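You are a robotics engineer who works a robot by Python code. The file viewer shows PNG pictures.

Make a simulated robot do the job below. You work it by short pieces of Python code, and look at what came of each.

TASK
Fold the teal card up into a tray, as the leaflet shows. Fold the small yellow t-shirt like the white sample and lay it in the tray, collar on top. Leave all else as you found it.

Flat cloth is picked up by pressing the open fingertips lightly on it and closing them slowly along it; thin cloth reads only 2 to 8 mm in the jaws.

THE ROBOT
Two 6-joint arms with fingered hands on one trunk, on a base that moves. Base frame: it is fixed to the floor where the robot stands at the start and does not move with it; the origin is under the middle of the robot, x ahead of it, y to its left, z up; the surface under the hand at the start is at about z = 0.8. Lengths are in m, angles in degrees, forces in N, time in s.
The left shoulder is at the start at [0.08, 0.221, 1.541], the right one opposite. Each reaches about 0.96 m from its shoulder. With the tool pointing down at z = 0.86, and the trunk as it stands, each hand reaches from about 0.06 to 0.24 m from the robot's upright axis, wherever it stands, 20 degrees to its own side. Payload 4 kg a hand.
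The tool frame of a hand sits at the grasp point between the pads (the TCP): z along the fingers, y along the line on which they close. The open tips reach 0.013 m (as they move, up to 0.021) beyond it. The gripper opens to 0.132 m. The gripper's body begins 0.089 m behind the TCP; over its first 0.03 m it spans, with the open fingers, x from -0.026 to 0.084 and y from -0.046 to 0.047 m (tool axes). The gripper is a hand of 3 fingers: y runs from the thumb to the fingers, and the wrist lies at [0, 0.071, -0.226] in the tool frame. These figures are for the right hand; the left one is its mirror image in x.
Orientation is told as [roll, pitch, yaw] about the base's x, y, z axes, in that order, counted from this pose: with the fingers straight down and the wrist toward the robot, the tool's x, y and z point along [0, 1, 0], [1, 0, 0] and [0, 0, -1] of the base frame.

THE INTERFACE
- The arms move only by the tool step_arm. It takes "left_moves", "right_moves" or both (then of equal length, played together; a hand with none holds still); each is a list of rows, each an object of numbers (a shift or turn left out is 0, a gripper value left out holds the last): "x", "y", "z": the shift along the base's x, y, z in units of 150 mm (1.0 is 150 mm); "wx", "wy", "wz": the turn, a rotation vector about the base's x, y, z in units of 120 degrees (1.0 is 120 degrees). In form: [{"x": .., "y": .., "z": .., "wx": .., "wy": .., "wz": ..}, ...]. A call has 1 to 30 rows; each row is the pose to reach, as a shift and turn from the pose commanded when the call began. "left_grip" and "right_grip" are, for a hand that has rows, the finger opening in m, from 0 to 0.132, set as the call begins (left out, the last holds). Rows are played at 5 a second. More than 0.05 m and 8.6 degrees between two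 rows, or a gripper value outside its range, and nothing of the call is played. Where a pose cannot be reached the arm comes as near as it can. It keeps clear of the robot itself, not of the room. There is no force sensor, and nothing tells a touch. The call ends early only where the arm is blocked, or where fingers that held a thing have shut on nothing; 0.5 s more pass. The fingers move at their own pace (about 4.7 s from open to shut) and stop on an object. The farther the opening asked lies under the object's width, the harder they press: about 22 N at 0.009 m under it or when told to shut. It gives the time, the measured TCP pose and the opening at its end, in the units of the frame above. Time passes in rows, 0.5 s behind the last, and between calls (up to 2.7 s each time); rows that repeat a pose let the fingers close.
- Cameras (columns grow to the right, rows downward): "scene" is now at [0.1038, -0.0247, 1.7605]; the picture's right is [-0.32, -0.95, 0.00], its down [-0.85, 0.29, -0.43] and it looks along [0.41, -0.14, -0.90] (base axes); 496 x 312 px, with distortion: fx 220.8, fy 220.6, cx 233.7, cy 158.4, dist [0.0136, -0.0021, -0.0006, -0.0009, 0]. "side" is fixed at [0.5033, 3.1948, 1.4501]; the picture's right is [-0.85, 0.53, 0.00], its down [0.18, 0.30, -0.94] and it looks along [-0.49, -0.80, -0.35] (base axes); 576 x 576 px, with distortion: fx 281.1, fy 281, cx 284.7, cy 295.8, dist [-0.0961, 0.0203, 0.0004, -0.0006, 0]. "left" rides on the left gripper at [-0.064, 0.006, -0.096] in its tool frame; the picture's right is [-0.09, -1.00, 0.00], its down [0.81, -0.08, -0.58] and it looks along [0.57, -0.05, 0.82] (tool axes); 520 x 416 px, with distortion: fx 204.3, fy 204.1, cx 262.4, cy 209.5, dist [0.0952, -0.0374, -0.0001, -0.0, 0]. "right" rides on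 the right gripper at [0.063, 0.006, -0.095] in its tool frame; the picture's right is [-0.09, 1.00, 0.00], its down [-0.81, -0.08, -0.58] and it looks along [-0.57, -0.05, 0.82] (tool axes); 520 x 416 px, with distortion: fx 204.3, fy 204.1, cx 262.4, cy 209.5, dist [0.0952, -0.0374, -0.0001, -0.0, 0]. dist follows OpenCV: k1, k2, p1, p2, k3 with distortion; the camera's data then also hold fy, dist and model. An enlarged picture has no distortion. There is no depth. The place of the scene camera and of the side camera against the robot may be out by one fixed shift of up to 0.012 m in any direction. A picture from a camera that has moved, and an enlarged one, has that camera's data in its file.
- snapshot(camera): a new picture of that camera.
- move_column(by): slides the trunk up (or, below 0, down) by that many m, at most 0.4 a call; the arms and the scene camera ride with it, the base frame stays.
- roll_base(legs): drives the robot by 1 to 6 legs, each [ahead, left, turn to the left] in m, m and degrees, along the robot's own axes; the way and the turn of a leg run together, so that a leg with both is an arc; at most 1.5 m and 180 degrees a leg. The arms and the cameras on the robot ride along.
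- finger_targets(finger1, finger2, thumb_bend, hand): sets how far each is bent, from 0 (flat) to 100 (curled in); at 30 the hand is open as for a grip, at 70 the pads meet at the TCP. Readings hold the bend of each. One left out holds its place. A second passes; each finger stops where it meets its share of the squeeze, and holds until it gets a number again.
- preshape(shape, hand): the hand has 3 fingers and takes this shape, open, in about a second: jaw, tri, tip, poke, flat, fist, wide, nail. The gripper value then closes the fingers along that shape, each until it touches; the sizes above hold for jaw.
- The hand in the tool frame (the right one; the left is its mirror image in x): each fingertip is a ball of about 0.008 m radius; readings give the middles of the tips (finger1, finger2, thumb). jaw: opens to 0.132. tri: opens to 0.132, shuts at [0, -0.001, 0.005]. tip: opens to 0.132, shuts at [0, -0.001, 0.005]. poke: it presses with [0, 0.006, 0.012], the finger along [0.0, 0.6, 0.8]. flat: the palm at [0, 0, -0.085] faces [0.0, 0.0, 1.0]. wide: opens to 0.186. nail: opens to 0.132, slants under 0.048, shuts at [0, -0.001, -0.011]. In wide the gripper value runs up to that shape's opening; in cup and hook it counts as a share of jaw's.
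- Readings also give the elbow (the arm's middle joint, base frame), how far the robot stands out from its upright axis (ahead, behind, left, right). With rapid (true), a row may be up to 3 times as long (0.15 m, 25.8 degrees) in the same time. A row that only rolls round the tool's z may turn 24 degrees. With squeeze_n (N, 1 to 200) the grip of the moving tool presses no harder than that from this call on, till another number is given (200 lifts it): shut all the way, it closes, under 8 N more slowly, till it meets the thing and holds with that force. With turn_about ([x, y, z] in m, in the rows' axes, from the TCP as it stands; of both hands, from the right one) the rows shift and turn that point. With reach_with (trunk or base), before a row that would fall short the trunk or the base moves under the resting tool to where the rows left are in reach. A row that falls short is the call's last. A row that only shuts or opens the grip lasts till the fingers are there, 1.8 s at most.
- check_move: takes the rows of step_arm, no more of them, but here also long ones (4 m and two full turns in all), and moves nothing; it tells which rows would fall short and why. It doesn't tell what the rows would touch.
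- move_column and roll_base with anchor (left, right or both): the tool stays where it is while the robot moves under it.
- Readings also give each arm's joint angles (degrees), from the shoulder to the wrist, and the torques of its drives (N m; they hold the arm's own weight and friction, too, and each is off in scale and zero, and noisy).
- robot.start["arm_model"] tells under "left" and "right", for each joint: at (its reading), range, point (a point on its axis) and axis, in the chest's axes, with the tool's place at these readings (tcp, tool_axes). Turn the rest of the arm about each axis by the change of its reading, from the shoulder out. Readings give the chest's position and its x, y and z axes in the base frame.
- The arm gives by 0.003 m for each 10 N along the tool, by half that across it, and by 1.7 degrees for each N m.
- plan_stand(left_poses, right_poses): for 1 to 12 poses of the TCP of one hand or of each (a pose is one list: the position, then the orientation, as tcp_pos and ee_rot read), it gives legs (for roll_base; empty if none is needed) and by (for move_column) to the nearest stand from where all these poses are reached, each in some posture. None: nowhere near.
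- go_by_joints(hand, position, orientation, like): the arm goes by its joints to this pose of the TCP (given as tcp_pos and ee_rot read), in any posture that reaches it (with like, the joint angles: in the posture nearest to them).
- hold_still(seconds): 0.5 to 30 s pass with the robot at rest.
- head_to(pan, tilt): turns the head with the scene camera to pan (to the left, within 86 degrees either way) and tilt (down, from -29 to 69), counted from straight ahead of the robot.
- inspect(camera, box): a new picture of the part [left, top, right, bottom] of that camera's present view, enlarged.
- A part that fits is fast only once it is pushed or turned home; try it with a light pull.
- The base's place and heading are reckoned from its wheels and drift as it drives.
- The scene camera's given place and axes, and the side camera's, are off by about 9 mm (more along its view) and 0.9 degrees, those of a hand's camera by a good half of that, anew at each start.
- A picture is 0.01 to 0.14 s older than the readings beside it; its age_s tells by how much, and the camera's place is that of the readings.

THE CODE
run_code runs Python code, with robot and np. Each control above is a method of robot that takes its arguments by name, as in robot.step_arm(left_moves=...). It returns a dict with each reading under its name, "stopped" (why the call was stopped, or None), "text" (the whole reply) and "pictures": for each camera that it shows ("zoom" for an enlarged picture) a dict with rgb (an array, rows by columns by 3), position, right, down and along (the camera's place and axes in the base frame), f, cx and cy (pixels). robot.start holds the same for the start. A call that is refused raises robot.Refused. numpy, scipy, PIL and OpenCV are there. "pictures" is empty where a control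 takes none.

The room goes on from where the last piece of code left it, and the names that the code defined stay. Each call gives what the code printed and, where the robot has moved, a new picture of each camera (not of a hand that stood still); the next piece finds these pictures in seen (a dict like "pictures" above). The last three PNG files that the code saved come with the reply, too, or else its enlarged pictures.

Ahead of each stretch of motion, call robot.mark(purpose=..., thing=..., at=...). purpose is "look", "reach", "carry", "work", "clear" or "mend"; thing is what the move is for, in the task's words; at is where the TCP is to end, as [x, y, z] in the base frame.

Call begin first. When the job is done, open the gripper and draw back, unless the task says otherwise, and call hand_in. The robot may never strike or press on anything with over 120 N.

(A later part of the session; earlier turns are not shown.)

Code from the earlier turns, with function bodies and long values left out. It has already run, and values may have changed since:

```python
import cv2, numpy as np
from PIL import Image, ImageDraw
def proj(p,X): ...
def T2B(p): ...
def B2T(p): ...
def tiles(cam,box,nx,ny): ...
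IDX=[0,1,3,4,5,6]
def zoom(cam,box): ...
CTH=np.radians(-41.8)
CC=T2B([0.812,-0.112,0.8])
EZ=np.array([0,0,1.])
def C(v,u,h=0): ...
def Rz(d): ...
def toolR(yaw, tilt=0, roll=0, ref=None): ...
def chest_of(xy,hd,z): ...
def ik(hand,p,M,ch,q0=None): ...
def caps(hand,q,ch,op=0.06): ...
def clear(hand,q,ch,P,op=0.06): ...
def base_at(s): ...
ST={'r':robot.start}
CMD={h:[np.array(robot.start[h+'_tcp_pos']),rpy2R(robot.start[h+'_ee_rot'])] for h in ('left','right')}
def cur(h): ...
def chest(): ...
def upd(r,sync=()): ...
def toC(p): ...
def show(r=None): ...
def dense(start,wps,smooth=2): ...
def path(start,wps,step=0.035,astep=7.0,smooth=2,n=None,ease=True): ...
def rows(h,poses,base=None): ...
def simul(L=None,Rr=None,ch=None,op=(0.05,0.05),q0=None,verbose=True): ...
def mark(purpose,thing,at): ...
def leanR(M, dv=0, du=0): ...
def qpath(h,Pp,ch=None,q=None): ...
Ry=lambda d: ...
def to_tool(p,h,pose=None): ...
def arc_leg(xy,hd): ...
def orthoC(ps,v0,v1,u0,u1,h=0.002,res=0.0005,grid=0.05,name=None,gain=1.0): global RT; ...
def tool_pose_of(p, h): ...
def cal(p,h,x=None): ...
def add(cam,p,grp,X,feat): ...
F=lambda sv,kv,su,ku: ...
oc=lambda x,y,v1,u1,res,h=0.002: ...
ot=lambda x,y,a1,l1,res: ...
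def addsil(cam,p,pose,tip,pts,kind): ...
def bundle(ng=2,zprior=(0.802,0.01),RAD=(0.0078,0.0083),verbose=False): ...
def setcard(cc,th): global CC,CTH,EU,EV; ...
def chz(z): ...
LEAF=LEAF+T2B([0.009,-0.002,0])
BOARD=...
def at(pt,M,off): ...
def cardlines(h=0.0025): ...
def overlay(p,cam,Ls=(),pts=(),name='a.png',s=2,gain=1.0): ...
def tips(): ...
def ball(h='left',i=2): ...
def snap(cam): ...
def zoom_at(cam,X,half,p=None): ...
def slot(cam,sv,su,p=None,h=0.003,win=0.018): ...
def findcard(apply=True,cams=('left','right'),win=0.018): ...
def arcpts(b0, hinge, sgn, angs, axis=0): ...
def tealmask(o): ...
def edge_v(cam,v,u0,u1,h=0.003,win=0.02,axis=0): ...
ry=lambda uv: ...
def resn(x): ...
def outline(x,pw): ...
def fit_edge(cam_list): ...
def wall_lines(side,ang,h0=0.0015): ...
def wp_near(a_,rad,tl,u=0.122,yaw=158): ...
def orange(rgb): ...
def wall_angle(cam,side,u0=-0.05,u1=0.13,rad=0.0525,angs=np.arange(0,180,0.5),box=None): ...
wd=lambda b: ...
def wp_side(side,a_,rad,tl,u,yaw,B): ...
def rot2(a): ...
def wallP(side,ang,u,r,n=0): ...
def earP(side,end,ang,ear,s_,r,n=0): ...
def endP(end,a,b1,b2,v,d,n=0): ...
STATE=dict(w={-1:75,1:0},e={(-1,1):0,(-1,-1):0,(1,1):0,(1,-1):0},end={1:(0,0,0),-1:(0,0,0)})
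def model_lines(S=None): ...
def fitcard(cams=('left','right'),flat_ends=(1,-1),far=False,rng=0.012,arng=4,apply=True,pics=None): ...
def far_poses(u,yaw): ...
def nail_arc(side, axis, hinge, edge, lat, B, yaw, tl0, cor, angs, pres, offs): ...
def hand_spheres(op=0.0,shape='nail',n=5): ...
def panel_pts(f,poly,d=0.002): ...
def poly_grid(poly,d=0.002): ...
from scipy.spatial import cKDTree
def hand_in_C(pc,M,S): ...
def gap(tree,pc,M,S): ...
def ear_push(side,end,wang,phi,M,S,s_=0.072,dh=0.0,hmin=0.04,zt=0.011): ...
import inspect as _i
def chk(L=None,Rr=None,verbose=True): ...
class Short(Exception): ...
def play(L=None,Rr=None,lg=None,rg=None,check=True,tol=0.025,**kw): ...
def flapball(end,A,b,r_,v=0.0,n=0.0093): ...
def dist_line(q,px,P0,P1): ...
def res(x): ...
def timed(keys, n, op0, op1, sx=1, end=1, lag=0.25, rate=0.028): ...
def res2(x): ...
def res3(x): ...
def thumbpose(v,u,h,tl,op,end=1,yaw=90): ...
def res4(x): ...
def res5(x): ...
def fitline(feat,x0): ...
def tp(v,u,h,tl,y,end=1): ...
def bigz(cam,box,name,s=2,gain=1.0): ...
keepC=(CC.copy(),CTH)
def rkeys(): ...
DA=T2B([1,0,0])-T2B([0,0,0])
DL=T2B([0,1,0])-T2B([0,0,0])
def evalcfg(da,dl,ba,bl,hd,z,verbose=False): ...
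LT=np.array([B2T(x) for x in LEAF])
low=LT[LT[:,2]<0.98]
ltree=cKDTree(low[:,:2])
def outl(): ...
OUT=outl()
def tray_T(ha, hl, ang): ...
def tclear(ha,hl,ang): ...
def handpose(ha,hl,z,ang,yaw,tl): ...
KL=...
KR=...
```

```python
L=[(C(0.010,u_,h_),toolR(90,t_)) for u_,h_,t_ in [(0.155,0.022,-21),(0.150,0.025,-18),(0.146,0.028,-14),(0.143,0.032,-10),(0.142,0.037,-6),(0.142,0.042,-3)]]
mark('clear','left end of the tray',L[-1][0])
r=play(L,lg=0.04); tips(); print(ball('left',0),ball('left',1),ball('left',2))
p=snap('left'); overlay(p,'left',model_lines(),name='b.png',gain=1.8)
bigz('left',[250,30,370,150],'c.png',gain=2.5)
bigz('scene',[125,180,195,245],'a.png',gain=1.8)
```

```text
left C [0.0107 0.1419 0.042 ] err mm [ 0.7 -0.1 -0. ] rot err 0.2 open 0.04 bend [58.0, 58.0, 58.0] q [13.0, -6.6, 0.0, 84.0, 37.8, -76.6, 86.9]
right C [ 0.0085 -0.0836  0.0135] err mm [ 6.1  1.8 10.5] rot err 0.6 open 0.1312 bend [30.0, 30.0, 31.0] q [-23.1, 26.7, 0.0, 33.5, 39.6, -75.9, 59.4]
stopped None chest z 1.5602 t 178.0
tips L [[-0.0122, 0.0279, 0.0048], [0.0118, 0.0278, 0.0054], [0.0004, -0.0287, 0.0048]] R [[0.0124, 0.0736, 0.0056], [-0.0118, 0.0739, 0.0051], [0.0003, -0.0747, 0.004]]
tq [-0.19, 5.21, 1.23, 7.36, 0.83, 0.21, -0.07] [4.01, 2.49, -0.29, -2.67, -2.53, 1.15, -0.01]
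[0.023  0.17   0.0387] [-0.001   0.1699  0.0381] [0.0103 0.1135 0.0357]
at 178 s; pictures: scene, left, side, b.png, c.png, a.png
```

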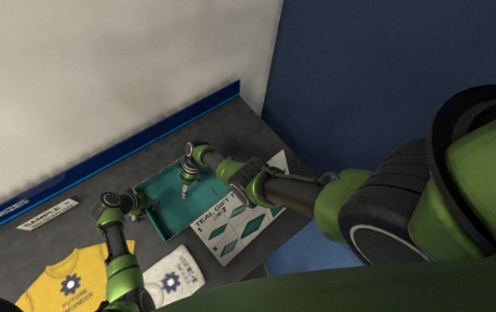

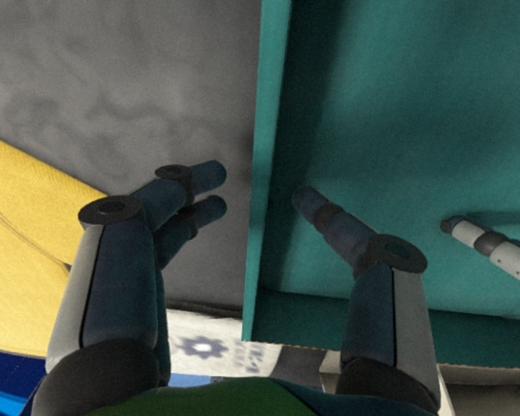

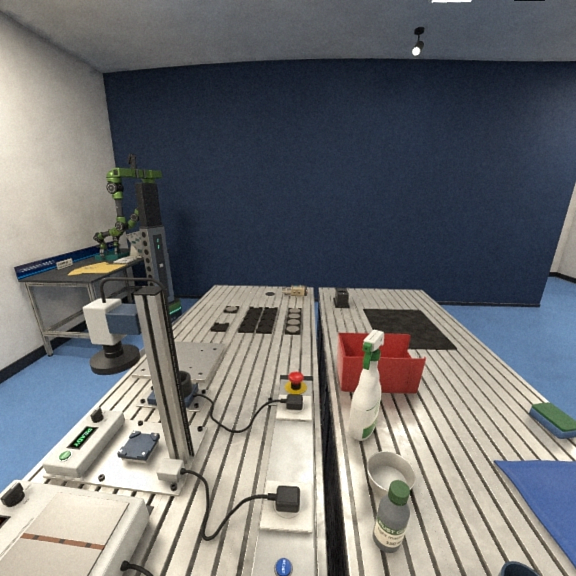

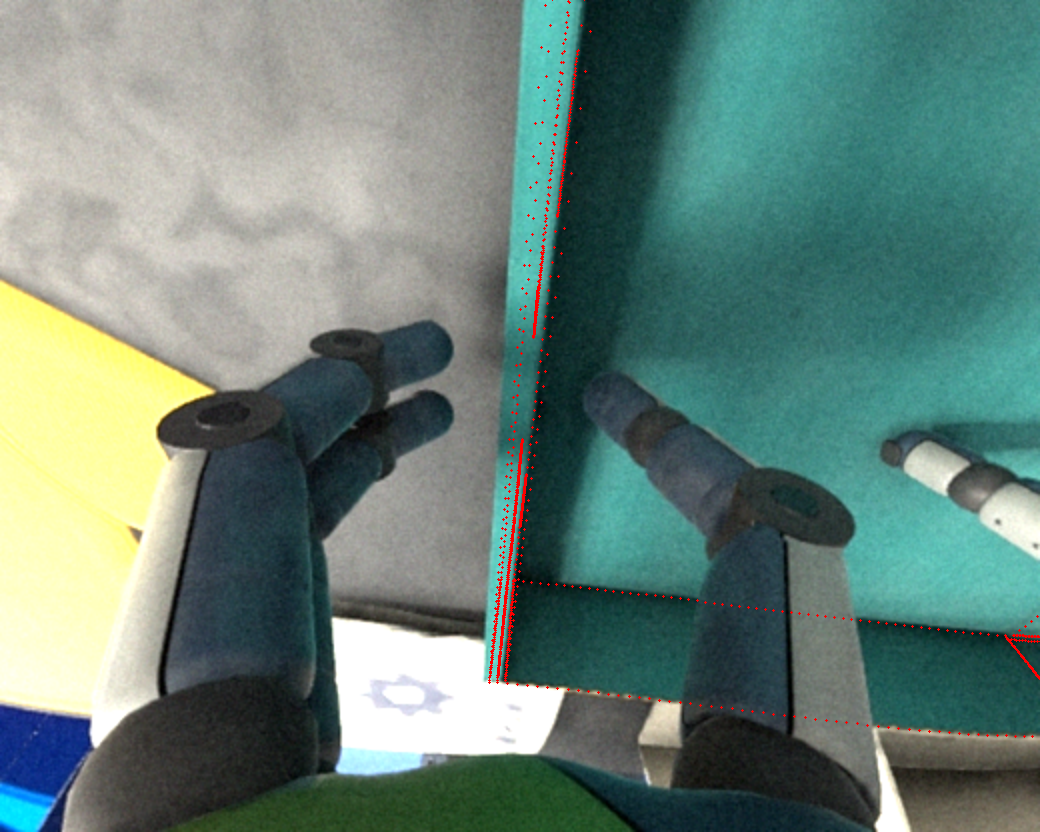

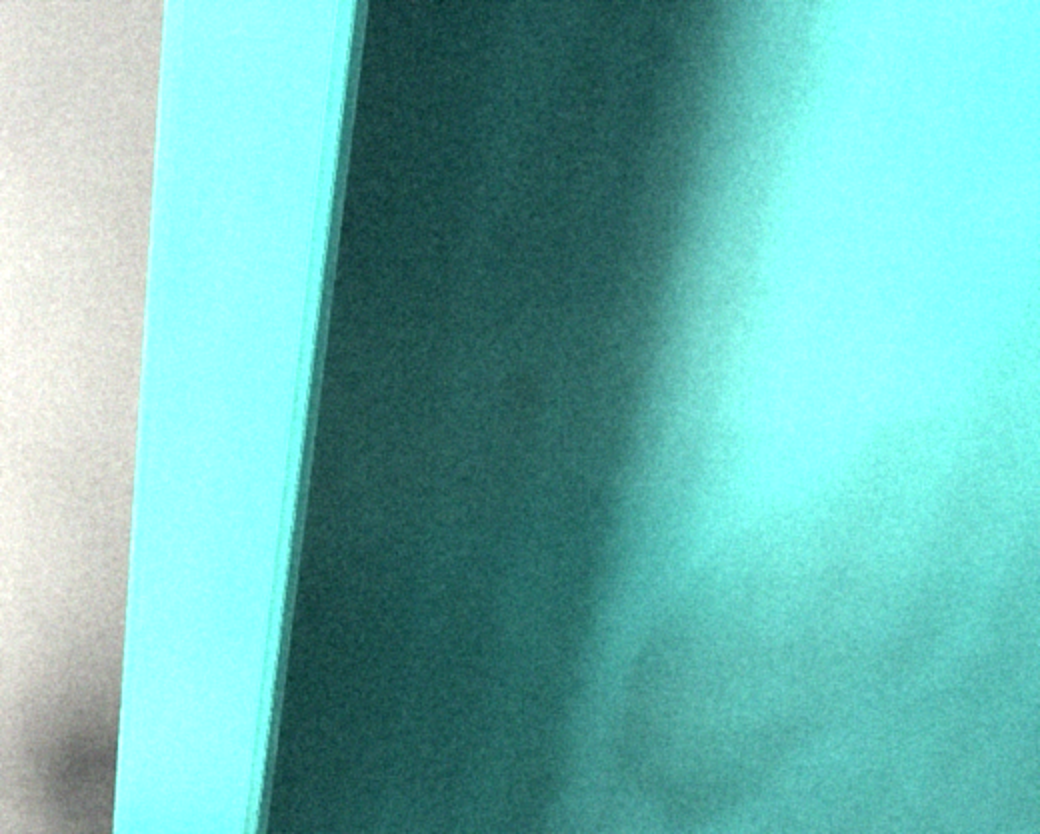

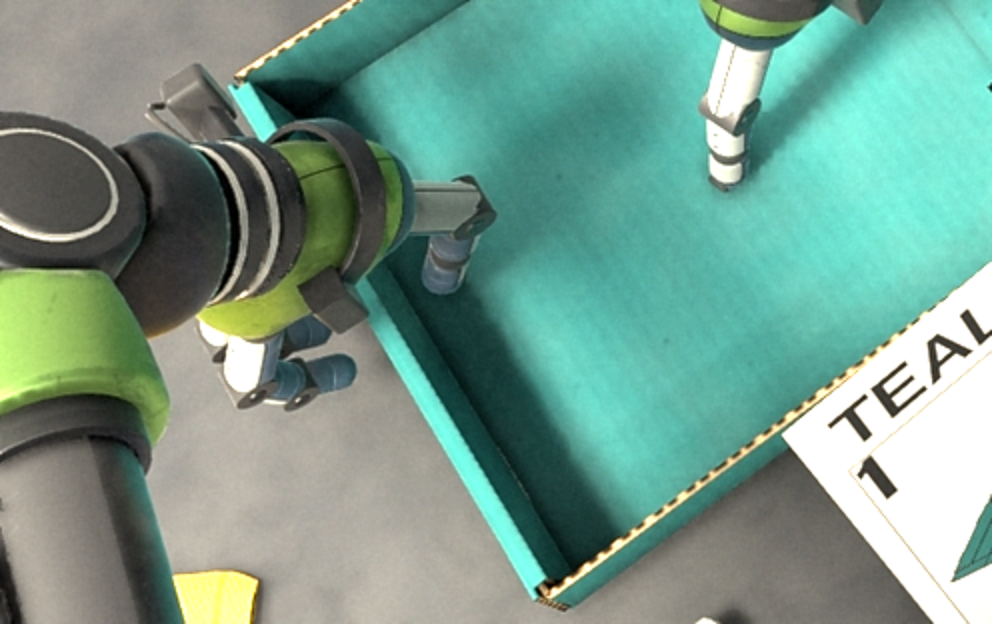

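```python
keepC=(CC.copy(),CTH)
WAITL=(T2B([0.67,0.34,1.02]),toolR(90,0,20,ref=-36))
Lw=path(CMD['left'],[(C(0.01,0.143,0.085),toolR(90,0,3)),(C(-0.01,0.25,0.17),toolR(90,0,12)),WAITL],step=0.045)
G=(C(0.0,0.141,0.040),toolR(-90,-12,0))
Rmid=(C(0.0,0.0,0.06),toolR(-84,-4))
Ra=path(CMD['right'],[(C(0.006,-0.083,0.03),toolR(-71)),Rmid],n=len(Lw))
Rb=path(Rmid,[(C(0,0.10,0.09),toolR(-90,-10)),(C(0,0.145,0.08),toolR(-90,-12)),G],step=0.03)
print(len(Lw),len(Rb)); chk(Lw,Ra); q1,_,_=simul(Lw,Ra,op=(0.04,0.1))
chk(None,Ra+Rb); q2,_,_=simul(None,Rb,q0=q1,op=(0.04,0.05))
a0=np.degrees(CTH)+36; g=B2T(G[0]); print(g,a0)
KR=[(g[0],g[1],0.87,a0+1),(0.722,0.06,0.92,9),(0.66,0.11,0.93,30),(0.585,0.12,0.93,60),(0.565,0.10,0.93,90),(0.605,0.02,0.93,128),(0.71,-0.11,0.92,163),(0.765,-0.245,0.89,179),(0.765,-0.262,0.855,180)]
Wc=[(T2B([k[0],k[1],k[2]]),toolR(-90+k[3],-12,0,ref=-36)) for k in KR]
Rc=path(G,Wc,step=0.035,astep=7.5); print(len(Rc))
q3,_,_=simul(None,Rc,q0=q2,op=(0.04,0.01))
for p_,M_ in Rc[::2]:
    t=B2T(p_); y=M_[:,1]; ang=(np.degrees(np.arctan2(y[1],y[0]))+36+90+90)%360-90; print(t.round(3),round(ang),tclear(t[0],t[1],ang))
```

```text
11 8
check: ['left hand would fall short: row 9, 10, 11 (row 9: joint 5 at its end (1 is at the shoulder); short by 0.025 m and 1.0 degrees; no clear posture reaches the last pose from here; it does with the base -0.071 m ahead and 0.071 to the left; it does with the tool turned by [11.0, -8.0, 5.0] degrees about the base axes; with reach_with the robot looks for a place from which the rows are in reach)']
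n 11 bad [('l', 8), ('l', 9), ('l', 10)] {'l-leaf': (0.164, 'fore', 0), 'l-board': (0.239, 'cam', 0), 'r-leaf': (0.032, 'fore', 6), 'r-board': (0.234, 'cam', 2), 'arms': (0.104, 't/t', 0)} maxjump {'left': 9, 'right': 5} end q {'left': array([  76.,   -7.,  112.,   43., -115.,   44.]), 'right': array([-35.,  19.,  56.,  38., -72.,  88.])}
check: ['right hand would fall short: row 15, 16, 17, 18, 19 (row 15: the arm would meet the other arm; short by 0.007 m and 1.0 degrees; the last pose is in reach with the trunk moved by -0.35 m; with reach_with the robot looks for a place from which the rows are in reach)']
n 8 bad [('r', 7)] {'r-leaf': (0.038, 'fore', 0), 'r-board': (0.243, 'cam', 0), 'arms': (0.157, 'upper/elb', 6)} maxjump {'right': 16} end q {'left': array([  76.,   -7.,  112.,   43., -115.,   44.]), 'right': array([-53.,  37.,  24.,  31., -48., 106.])}
[0.729  0.0426 0.84  ] 1.0886749377363358
34
n 34 bad [('r', 19), ('r', 20), ('r', 21), ('r', 22)] {'r-leaf': (0.042, 'fore', 33), 'r-board': (0.245, 'cam', 0), 'arms': (0.057, 'elb/wrist', 13)} maxjump {'right': 12} end q {'left': array([  76.,   -7.,  112.,   43., -115.,   44.]), 'right': array([-24.,  21.,  53., -28., -78., -77.])}
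[0.729 0.043 0.859] 2 (np.float64(0.075), np.float64(0.168))
[0.725 0.053 0.901] 6 (np.float64(0.098), np.float64(0.142))
[0.699 0.078 0.923] 17 (np.float64(0.102), np.float64(0.104))
[0.666 0.102 0.928] 28 (np.float64(0.099), np.float64(0.076))
[0.633 0.113 0.93 ] 41 (np.float64(0.095), np.float64(0.058))
[0.602 0.117 0.93 ] 54 (np.float64(0.087), np.float64(0.053))
[0.581 0.114 0.93 ] 68 (np.float64(0.078), np.float64(0.061))
[0.572 0.103 0.93 ] 83 (np.float64(0.077), np.float64(0.078))
[0.575 0.082 0.93 ] 98 (np.float64(0.102), np.float64(0.074))
[0.589 0.053 0.93 ] 112 (np.float64(0.138), np.float64(0.054))
[0.612 0.016 0.929] 127 (np.float64(0.152), np.float64(0.046))
[ 0.644 -0.028  0.926] 141 (np.float64(0.135), np.float64(0.053))
[ 0.682 -0.078  0.922] 154 (np.float64(0.09), np.float64(0.069))
[ 0.714 -0.127  0.915] 164 (np.float64(0.087), np.float64(0.092))
[ 0.736 -0.175  0.906] 171 (np.float64(0.101), np.float64(0.111))
[ 0.754 -0.219  0.894] 176 (np.float64(0.112), np.float64(0.127))
[ 0.765 -0.254  0.872] 180 (np.float64(0.12), np.float64(0.14))
at 178 s; pictures: scene, side
```

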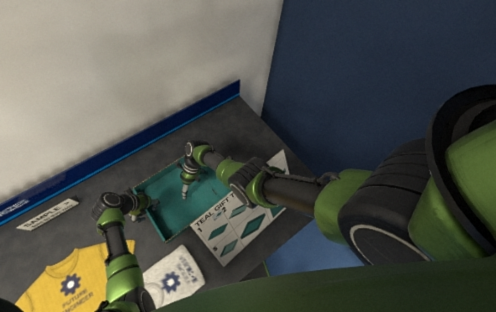

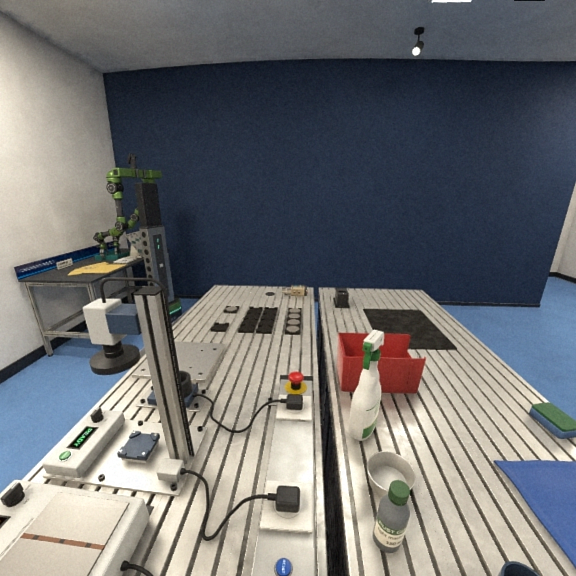

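```python
WAITL=(T2B([0.70,0.44,0.985]),leanR(toolR(100,ref=-36),-18,-18))
Lw=path(CMD['left'],[(C(0.01,0.143,0.085),toolR(90,0,3)),(C(0.0,0.27,0.15),leanR(toolR(95),-8,-6)),WAITL],step=0.045)
RO=-10
G=(C(0.0,0.141,0.040),toolR(-90,-12,RO))
Ra=path(CMD['right'],[(C(0.006,-0.083,0.03),toolR(-71)),Rmid],n=len(Lw))
Rb=path(Rmid,[(C(0,0.10,0.09),toolR(-90,-10,-6)),(C(0,0.145,0.08),toolR(-90,-12,RO)),G],step=0.03)
print(len(Lw),len(Rb)); chk(Lw,Ra); q1,_,_=simul(Lw,Ra,op=(0.04,0.1))
q2,_,_=simul(None,Rb,q0=q1,op=(0.04,0.05))
KR=[(g[0],g[1],0.87,a0+1),(0.722,0.06,0.915,9),(0.66,0.11,0.92,30),(0.585,0.12,0.915,60),(0.565,0.10,0.905,90),(0.605,0.02,0.90,128),(0.71,-0.11,0.90,163),(0.765,-0.245,0.885,179),(0.765,-0.262,0.855,180)]
Wc=[(T2B([k[0],k[1],k[2]]),toolR(-90+k[3],-12,RO,ref=-36)) for k in KR]
Rc=path(G,Wc,step=0.035,astep=7.5); print(len(Rc))
q3,_,_=simul(None,Rc,q0=q2,op=(0.04,0.01))
q=q2['right']
for p_,M_ in Rc[::3]:
    q,ok=ik('right',p_,M_,chest(),q); print(ok,q[IDX].round(0),clear('right',q,chest(),LEAF,0.01))
```

```text
12 8
check: ok
n 12 bad [] {'l-leaf': (0.165, 'fore', 0), 'l-board': (0.24, 'cam', 0), 'r-leaf': (0.032, 'fore', 6), 'r-board': (0.234, 'cam', 2), 'arms': (0.106, 't/t', 0)} maxjump {'left': 7, 'right': 5} end q {'left': array([  75.,   -2.,  102.,   31., -105.,   43.]), 'right': array([-35.,  19.,  56.,  38., -72.,  88.])}
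n 8 bad [] {'r-leaf': (0.036, 'fore', 0), 'r-board': (0.245, 'cam', 0), 'arms': (0.164, 'upper/fore', 6)} maxjump {'right': 8} end q {'left': array([  75.,   -2.,  102.,   31., -105.,   43.]), 'right': array([-55.,  30.,  34.,  26., -43., 106.])}
34
n 34 bad [] {'r-leaf': (0.045, 'fore', 0), 'r-board': (0.224, 'wrist', 32), 'arms': (0.074, 'elb/wrist', 12)} maxjump {'right': 11} end q {'left': array([  75.,   -2.,  102.,   31., -105.,   43.]), 'right': array([-23.,  31.,  35., -27., -79., -80.])}
True [-55.  27.  43.  24. -49. 108.] (0.045, 'fore')
True [-57.  23.  59.  24. -63. 106.] (0.061, 'fore')
True [-62.  21.  64.  27. -70.  95.] (0.064, 'fore')
True [-66.  17.  68.  29. -78.  82.] (0.067, 'fore')
True [-67.  15.  71.  30. -88.  65.] (0.069, 'fore')
True [-66.  14.  71.  27. -98.  44.] (0.06, 'fore2')
True [ -61.   14.   70.   18. -108.   18.] (0.048, 'fore2')
True [ -53.   16.   67.    4. -112.  -12.] (0.046, 'fore')
True [ -44.   19.   62.  -10. -109.  -42.] (0.053, 'fore')
True [ -36.   23.   56.  -20. -101.  -63.] (0.057, 'elb')
True [-28.  26.  50. -25. -92. -77.] (0.063, 'elb')
True [-23.  31.  35. -27. -79. -80.] (0.072, 'elb')
at 178 s; pictures: scene, side
```

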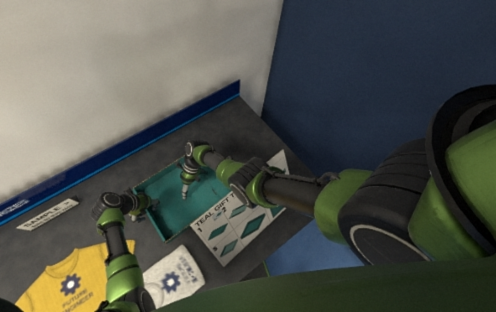

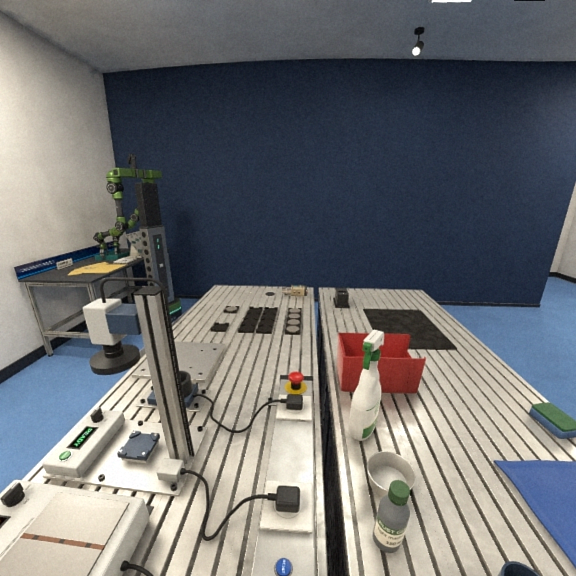

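```python
mark('reach','finished end wall of the tray',G[0])
r=play(Lw,Ra,rg=0.036)
chk(None,Rb+Rc)
p=snap('right'); overlay(p,'right',model_lines(),name='b.png',gain=1.6)
def zoomC(cam,pt,half,name,gain=1.0,lines=()):
    q=cal(snap(cam),cam); u,v=proj(q,pt)[0]; z=zoom(cam,[u-half,v-half*0.8,u+half,v+half*0.8]); overlay(z,cam,lines,name=name,s=2,gain=float(gain)); return z
zoomC('right',C(-0.073,0.137,0.005),40,'a.png',3.0)
```

```text
left C [-0.021   0.5385  0.1848] err mm [ 0.4 -0.3 -0.2] rot err 0.2 open 0.04 bend [58.0, 58.0, 58.0] q [75.4, -2.3, 0.0, 102.5, 31.8, -105.5, 42.3]
right C [-0.0001 -0.0012  0.0596] err mm [-0.1 -1.2 -0.4] rot err 0.0 open 0.0358 bend [59.0, 59.0, 59.0] q [-34.9, 17.7, 0.0, 57.6, 37.5, -72.1, 89.2]
stopped None chest z 1.5601 t 181.7
check: ok
at 182 s; pictures: scene, right, left, side, b.png, a.png
```

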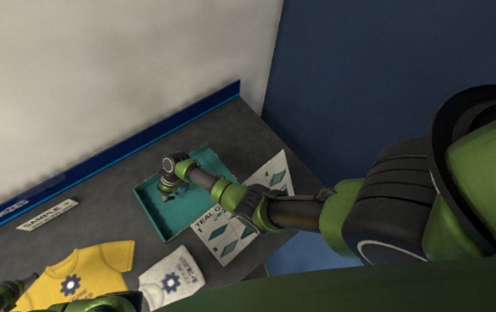

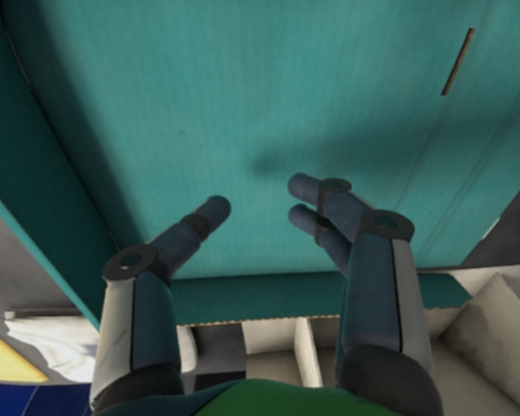

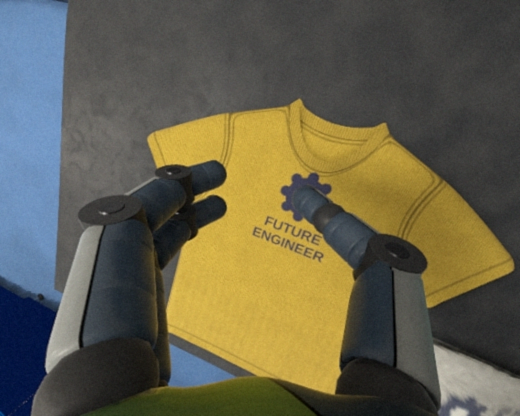

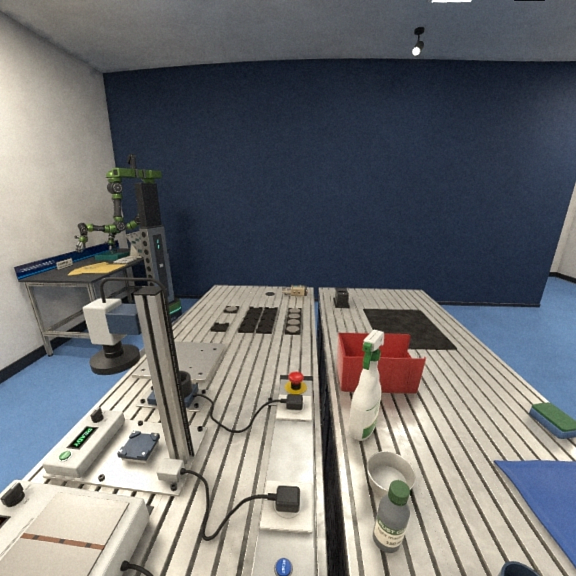

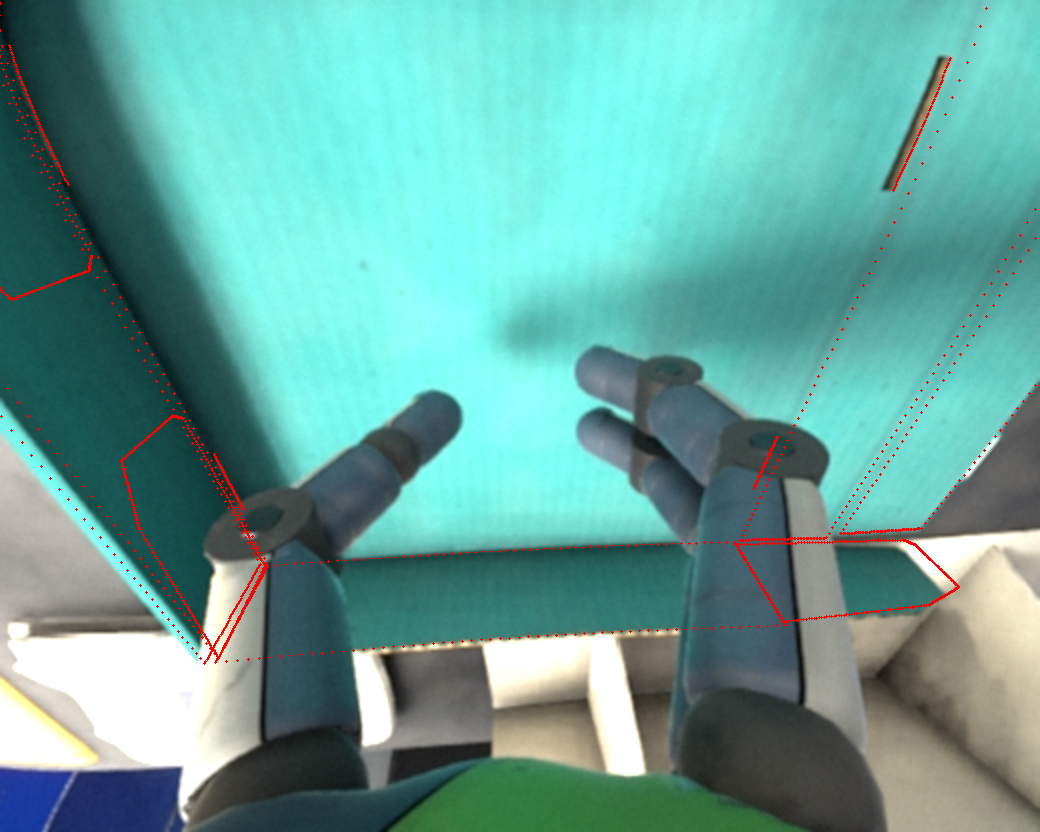

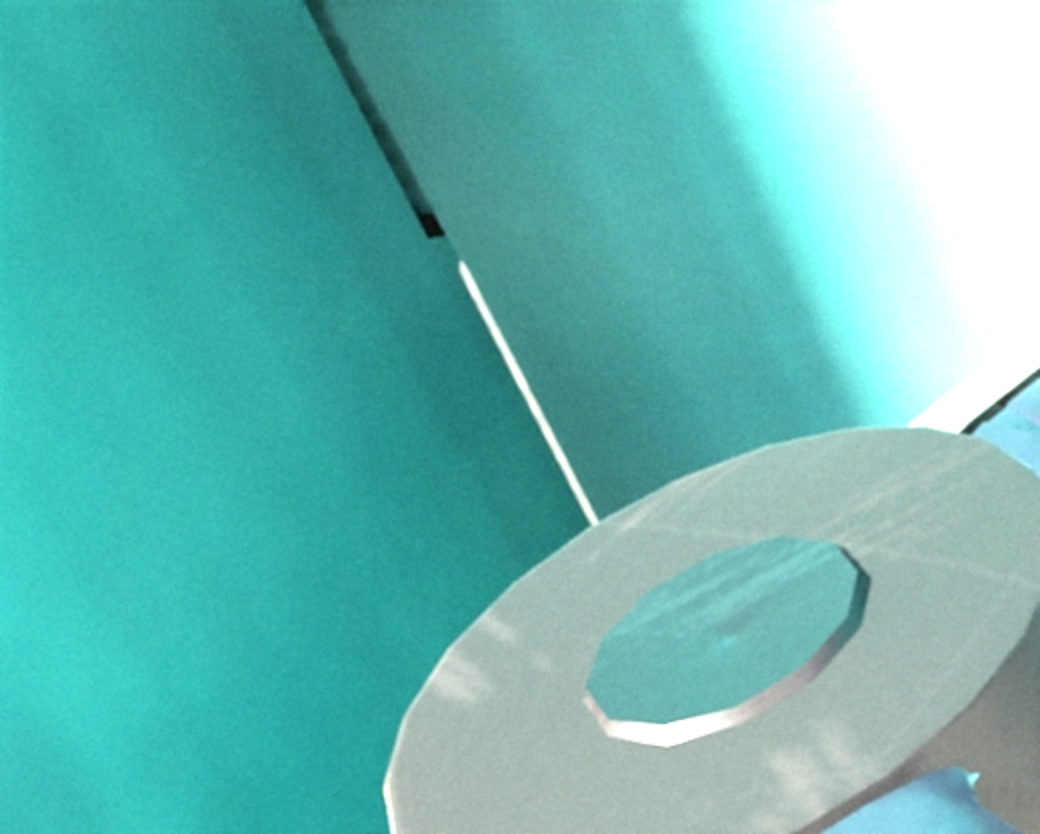

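```python
z=zoom('right',[0,15,60,100]); overlay(z,'right',[],name='a.png',s=2,gain=3.5)
z=zoom('right',[98,218,126,246]); overlay(z,'right',[],name='b.png',s=2,gain=3.0)
SHIRT_L=[cal(t,'left') for t in tiles('left',[60,60,520,416],2,2)]
bigz('scene',[185,180,300,270],'c.png',s=2,gain=1.2)
```

```text
at 182 s; pictures: a.png, b.png, c.png
```

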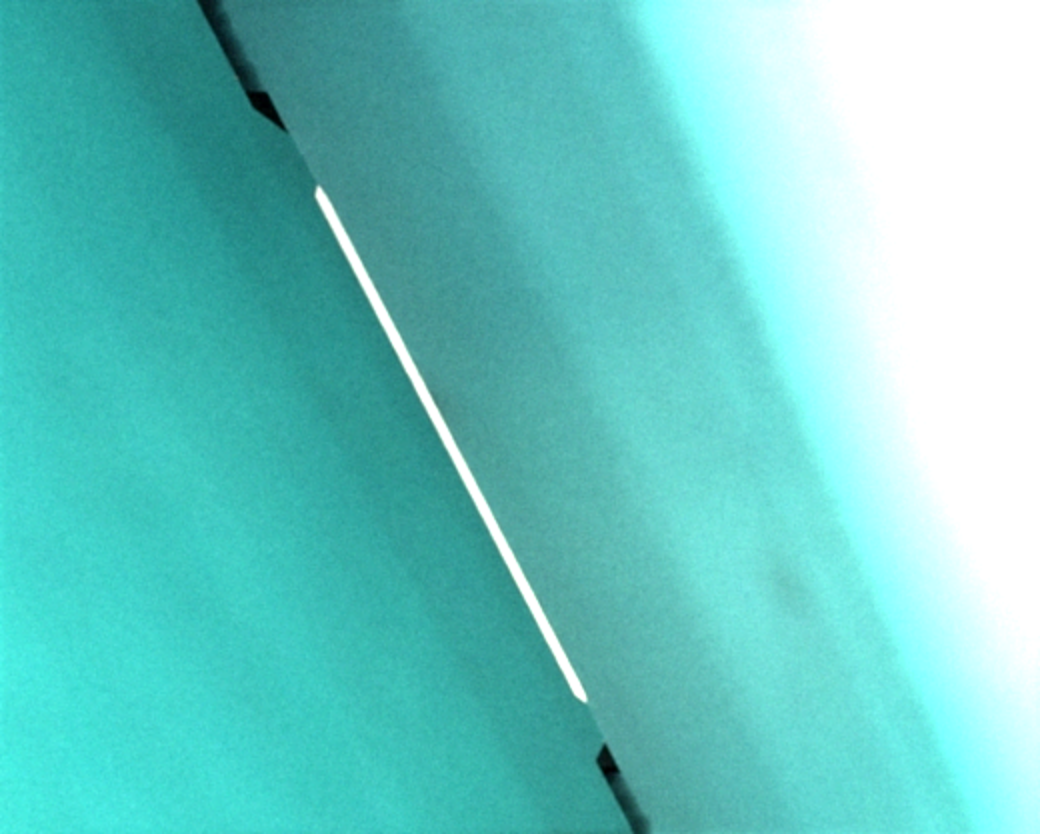

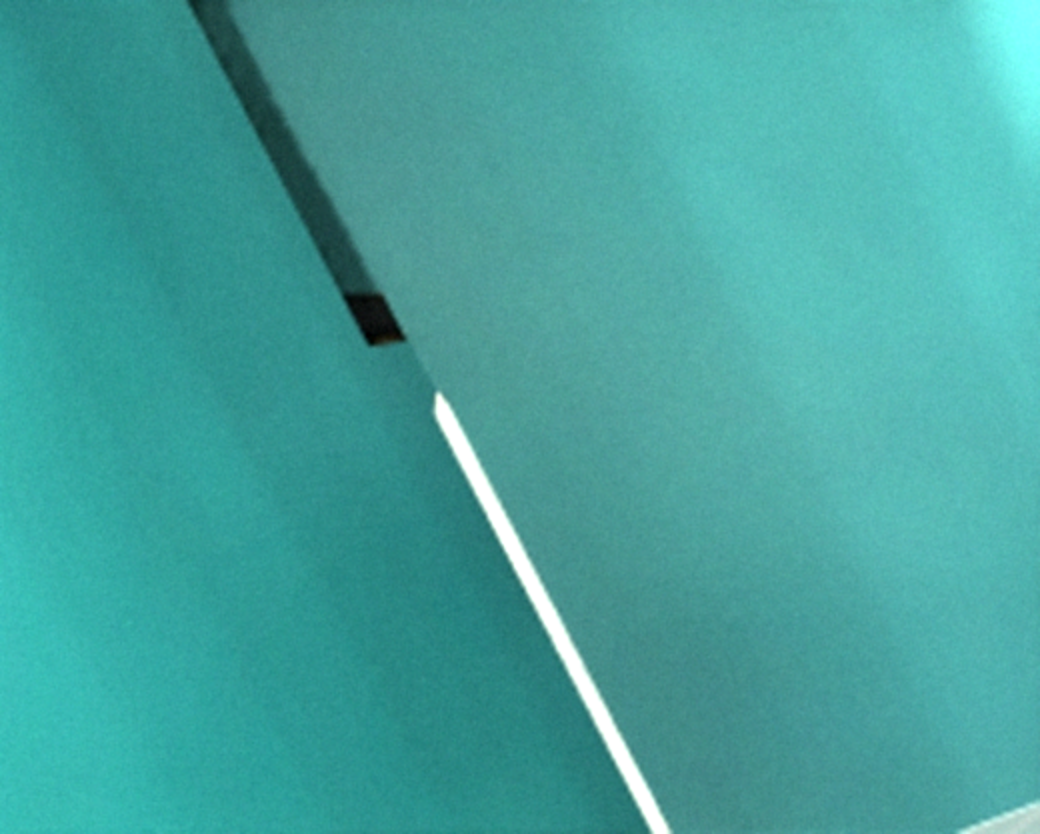

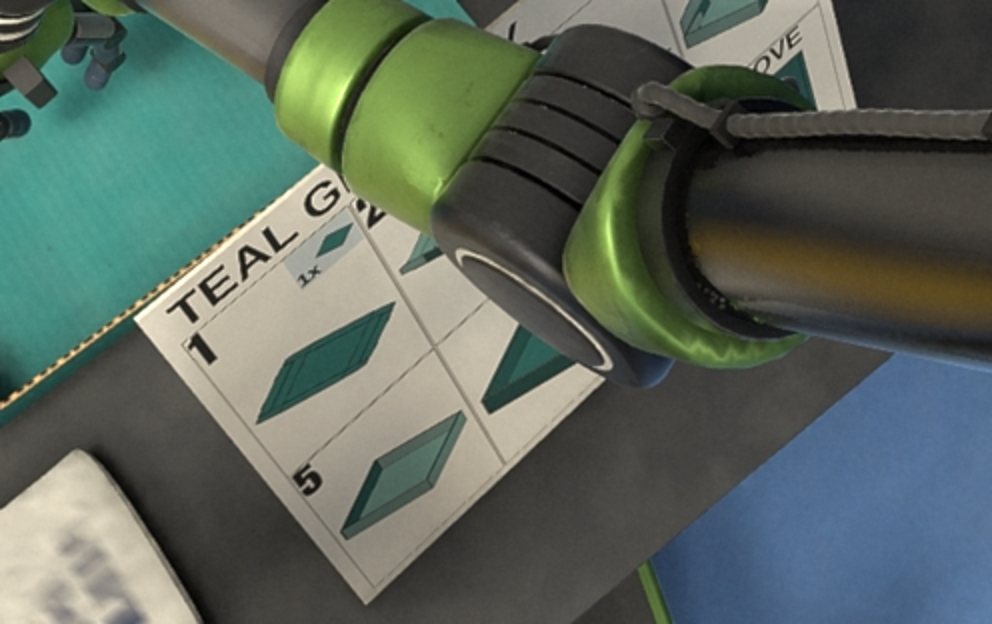

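```python
fitcard(cams=('right',),flat_ends=(-1,),rng=0.004,arng=1)
TH=np.array([0,-0.027,0.004]); Mp=toolR(-90,15,0)
Wp=[at(C(0,0.10,0.085),toolR(-89,10),TH),at(C(0,0.1395,0.080),Mp,TH),at(C(0,0.1395,0.067),Mp,TH)]
Ra=path(CMD['right'],Wp,step=0.03); Rp=[at(C(0,0.1395,h_),Mp,TH) for h_ in (0.061,0.056,0.0525)]
simul(None,Ra+Rp,op=(0.04,0.036))
mark('work','top of the left inner wall',Rp[-1][0])
r=play(None,Ra+Rp); tips(); print(ball('right',2))
p=snap('right'); overlay(p,'right',model_lines(),name='b.png',gain=1.6)
zoomC('right',C(0.073,0.137,0.005),45,'a.png',3.0)
```

```text
fitcard [-2.5  0.6] 0.71 score 47.0
n 9 bad [] {'r-leaf': (0.029, 'fore', 5), 'r-board': (0.243, 'cam', 0), 'arms': (0.248, 'upper/elb', 6)} maxjump {'right': 6} end q {'left': array([  75.,   -2.,  102.,   32., -106.,   42.]), 'right': array([-40.,  24.,  39.,  63., -59.,  78.])}
left C [-0.0133  0.5379  0.1852] err mm [-1.  -0.6  0.2] rot err 0.2 open 0.04 bend [58.0, 58.0, 58.0] q [75.3, -2.2, 0.0, 102.3, 31.8, -105.4, 42.3]
right C [0.0013 0.1128 0.0587] err mm [1.3 0.5 9.3] rot err 1.6 open 0.0378 bend [59.0, 59.0, 58.0] q [-39.4, 23.1, 0.0, 42.5, 63.9, -60.9, 78.1]
stopped None chest z 1.5603 t 184.2
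tips L [[-0.0122, 0.0279, 0.0048], [0.0118, 0.0278, 0.0054], [0.0004, -0.0287, 0.0048]] R [[0.0124, 0.0256, 0.0052], [-0.0118, 0.0259, 0.0062], [-0.0009, -0.0277, 0.0042]]
tq [0.23, 6.97, 1.28, 7.26, 0.69, 0.06, -0.25] [1.87, 7.51, -0.2, -0.48, -2.16, 1.44, -0.52]
[0.0002 0.1406 0.0625]
at 184 s; pictures: scene, right, side, b.png, a.png
```

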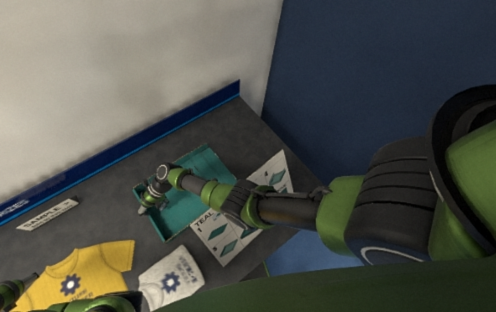

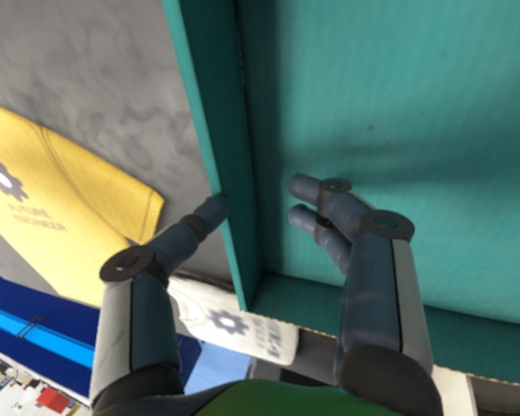

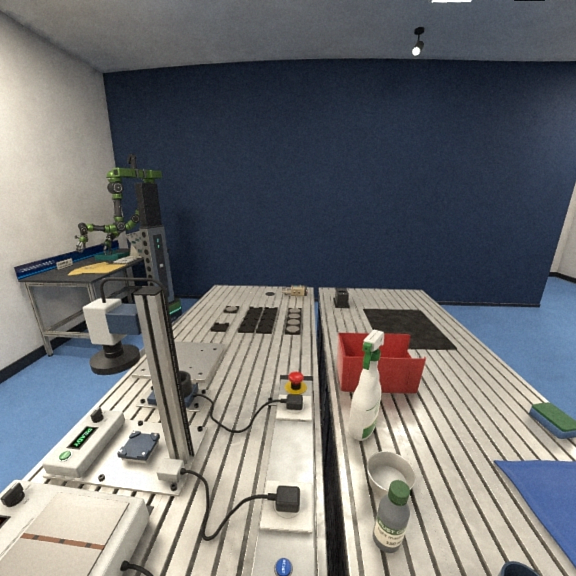

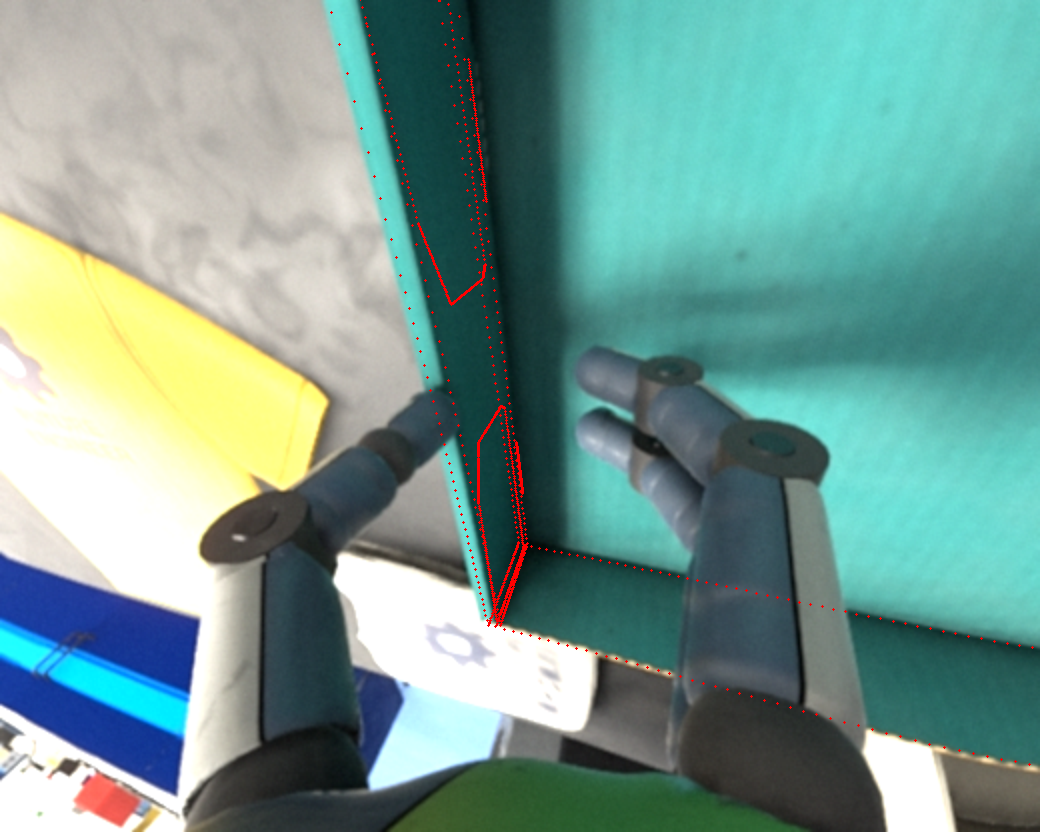

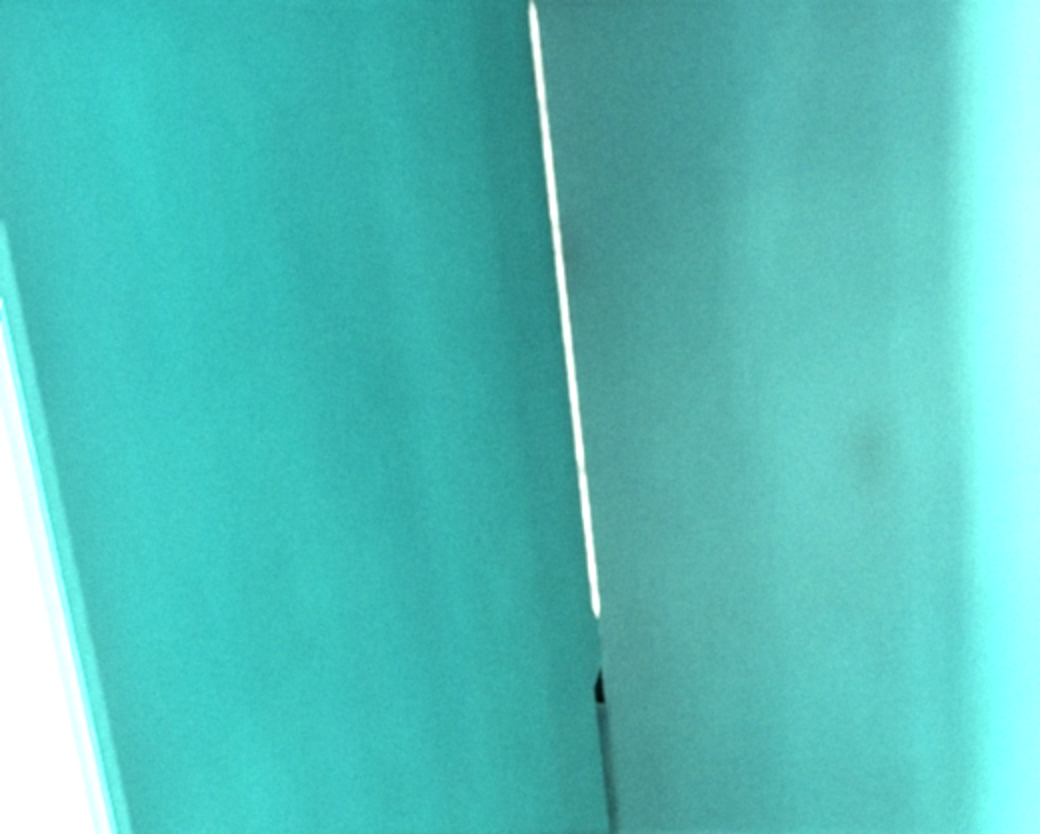

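```python
pR,MR=cur('right'); bc=pR+MR@np.array(ST['r']['right_fingertips'][2])
z=zoom('right',[185,170,265,234]); overlay(z,'right',model_lines(),pts=[bc,bc-0.0087*EZ],name='a.png',s=2,gain=1.8)
z=zoom('right',[220,280,275,324]); overlay(z,'right',model_lines(),name='b.png',s=2,gain=1.8)
bigz('scene',[156,226,176,246],'c.png',gain=1.8)
```

```text
at 184 s; pictures: a.png, b.png, c.png
```

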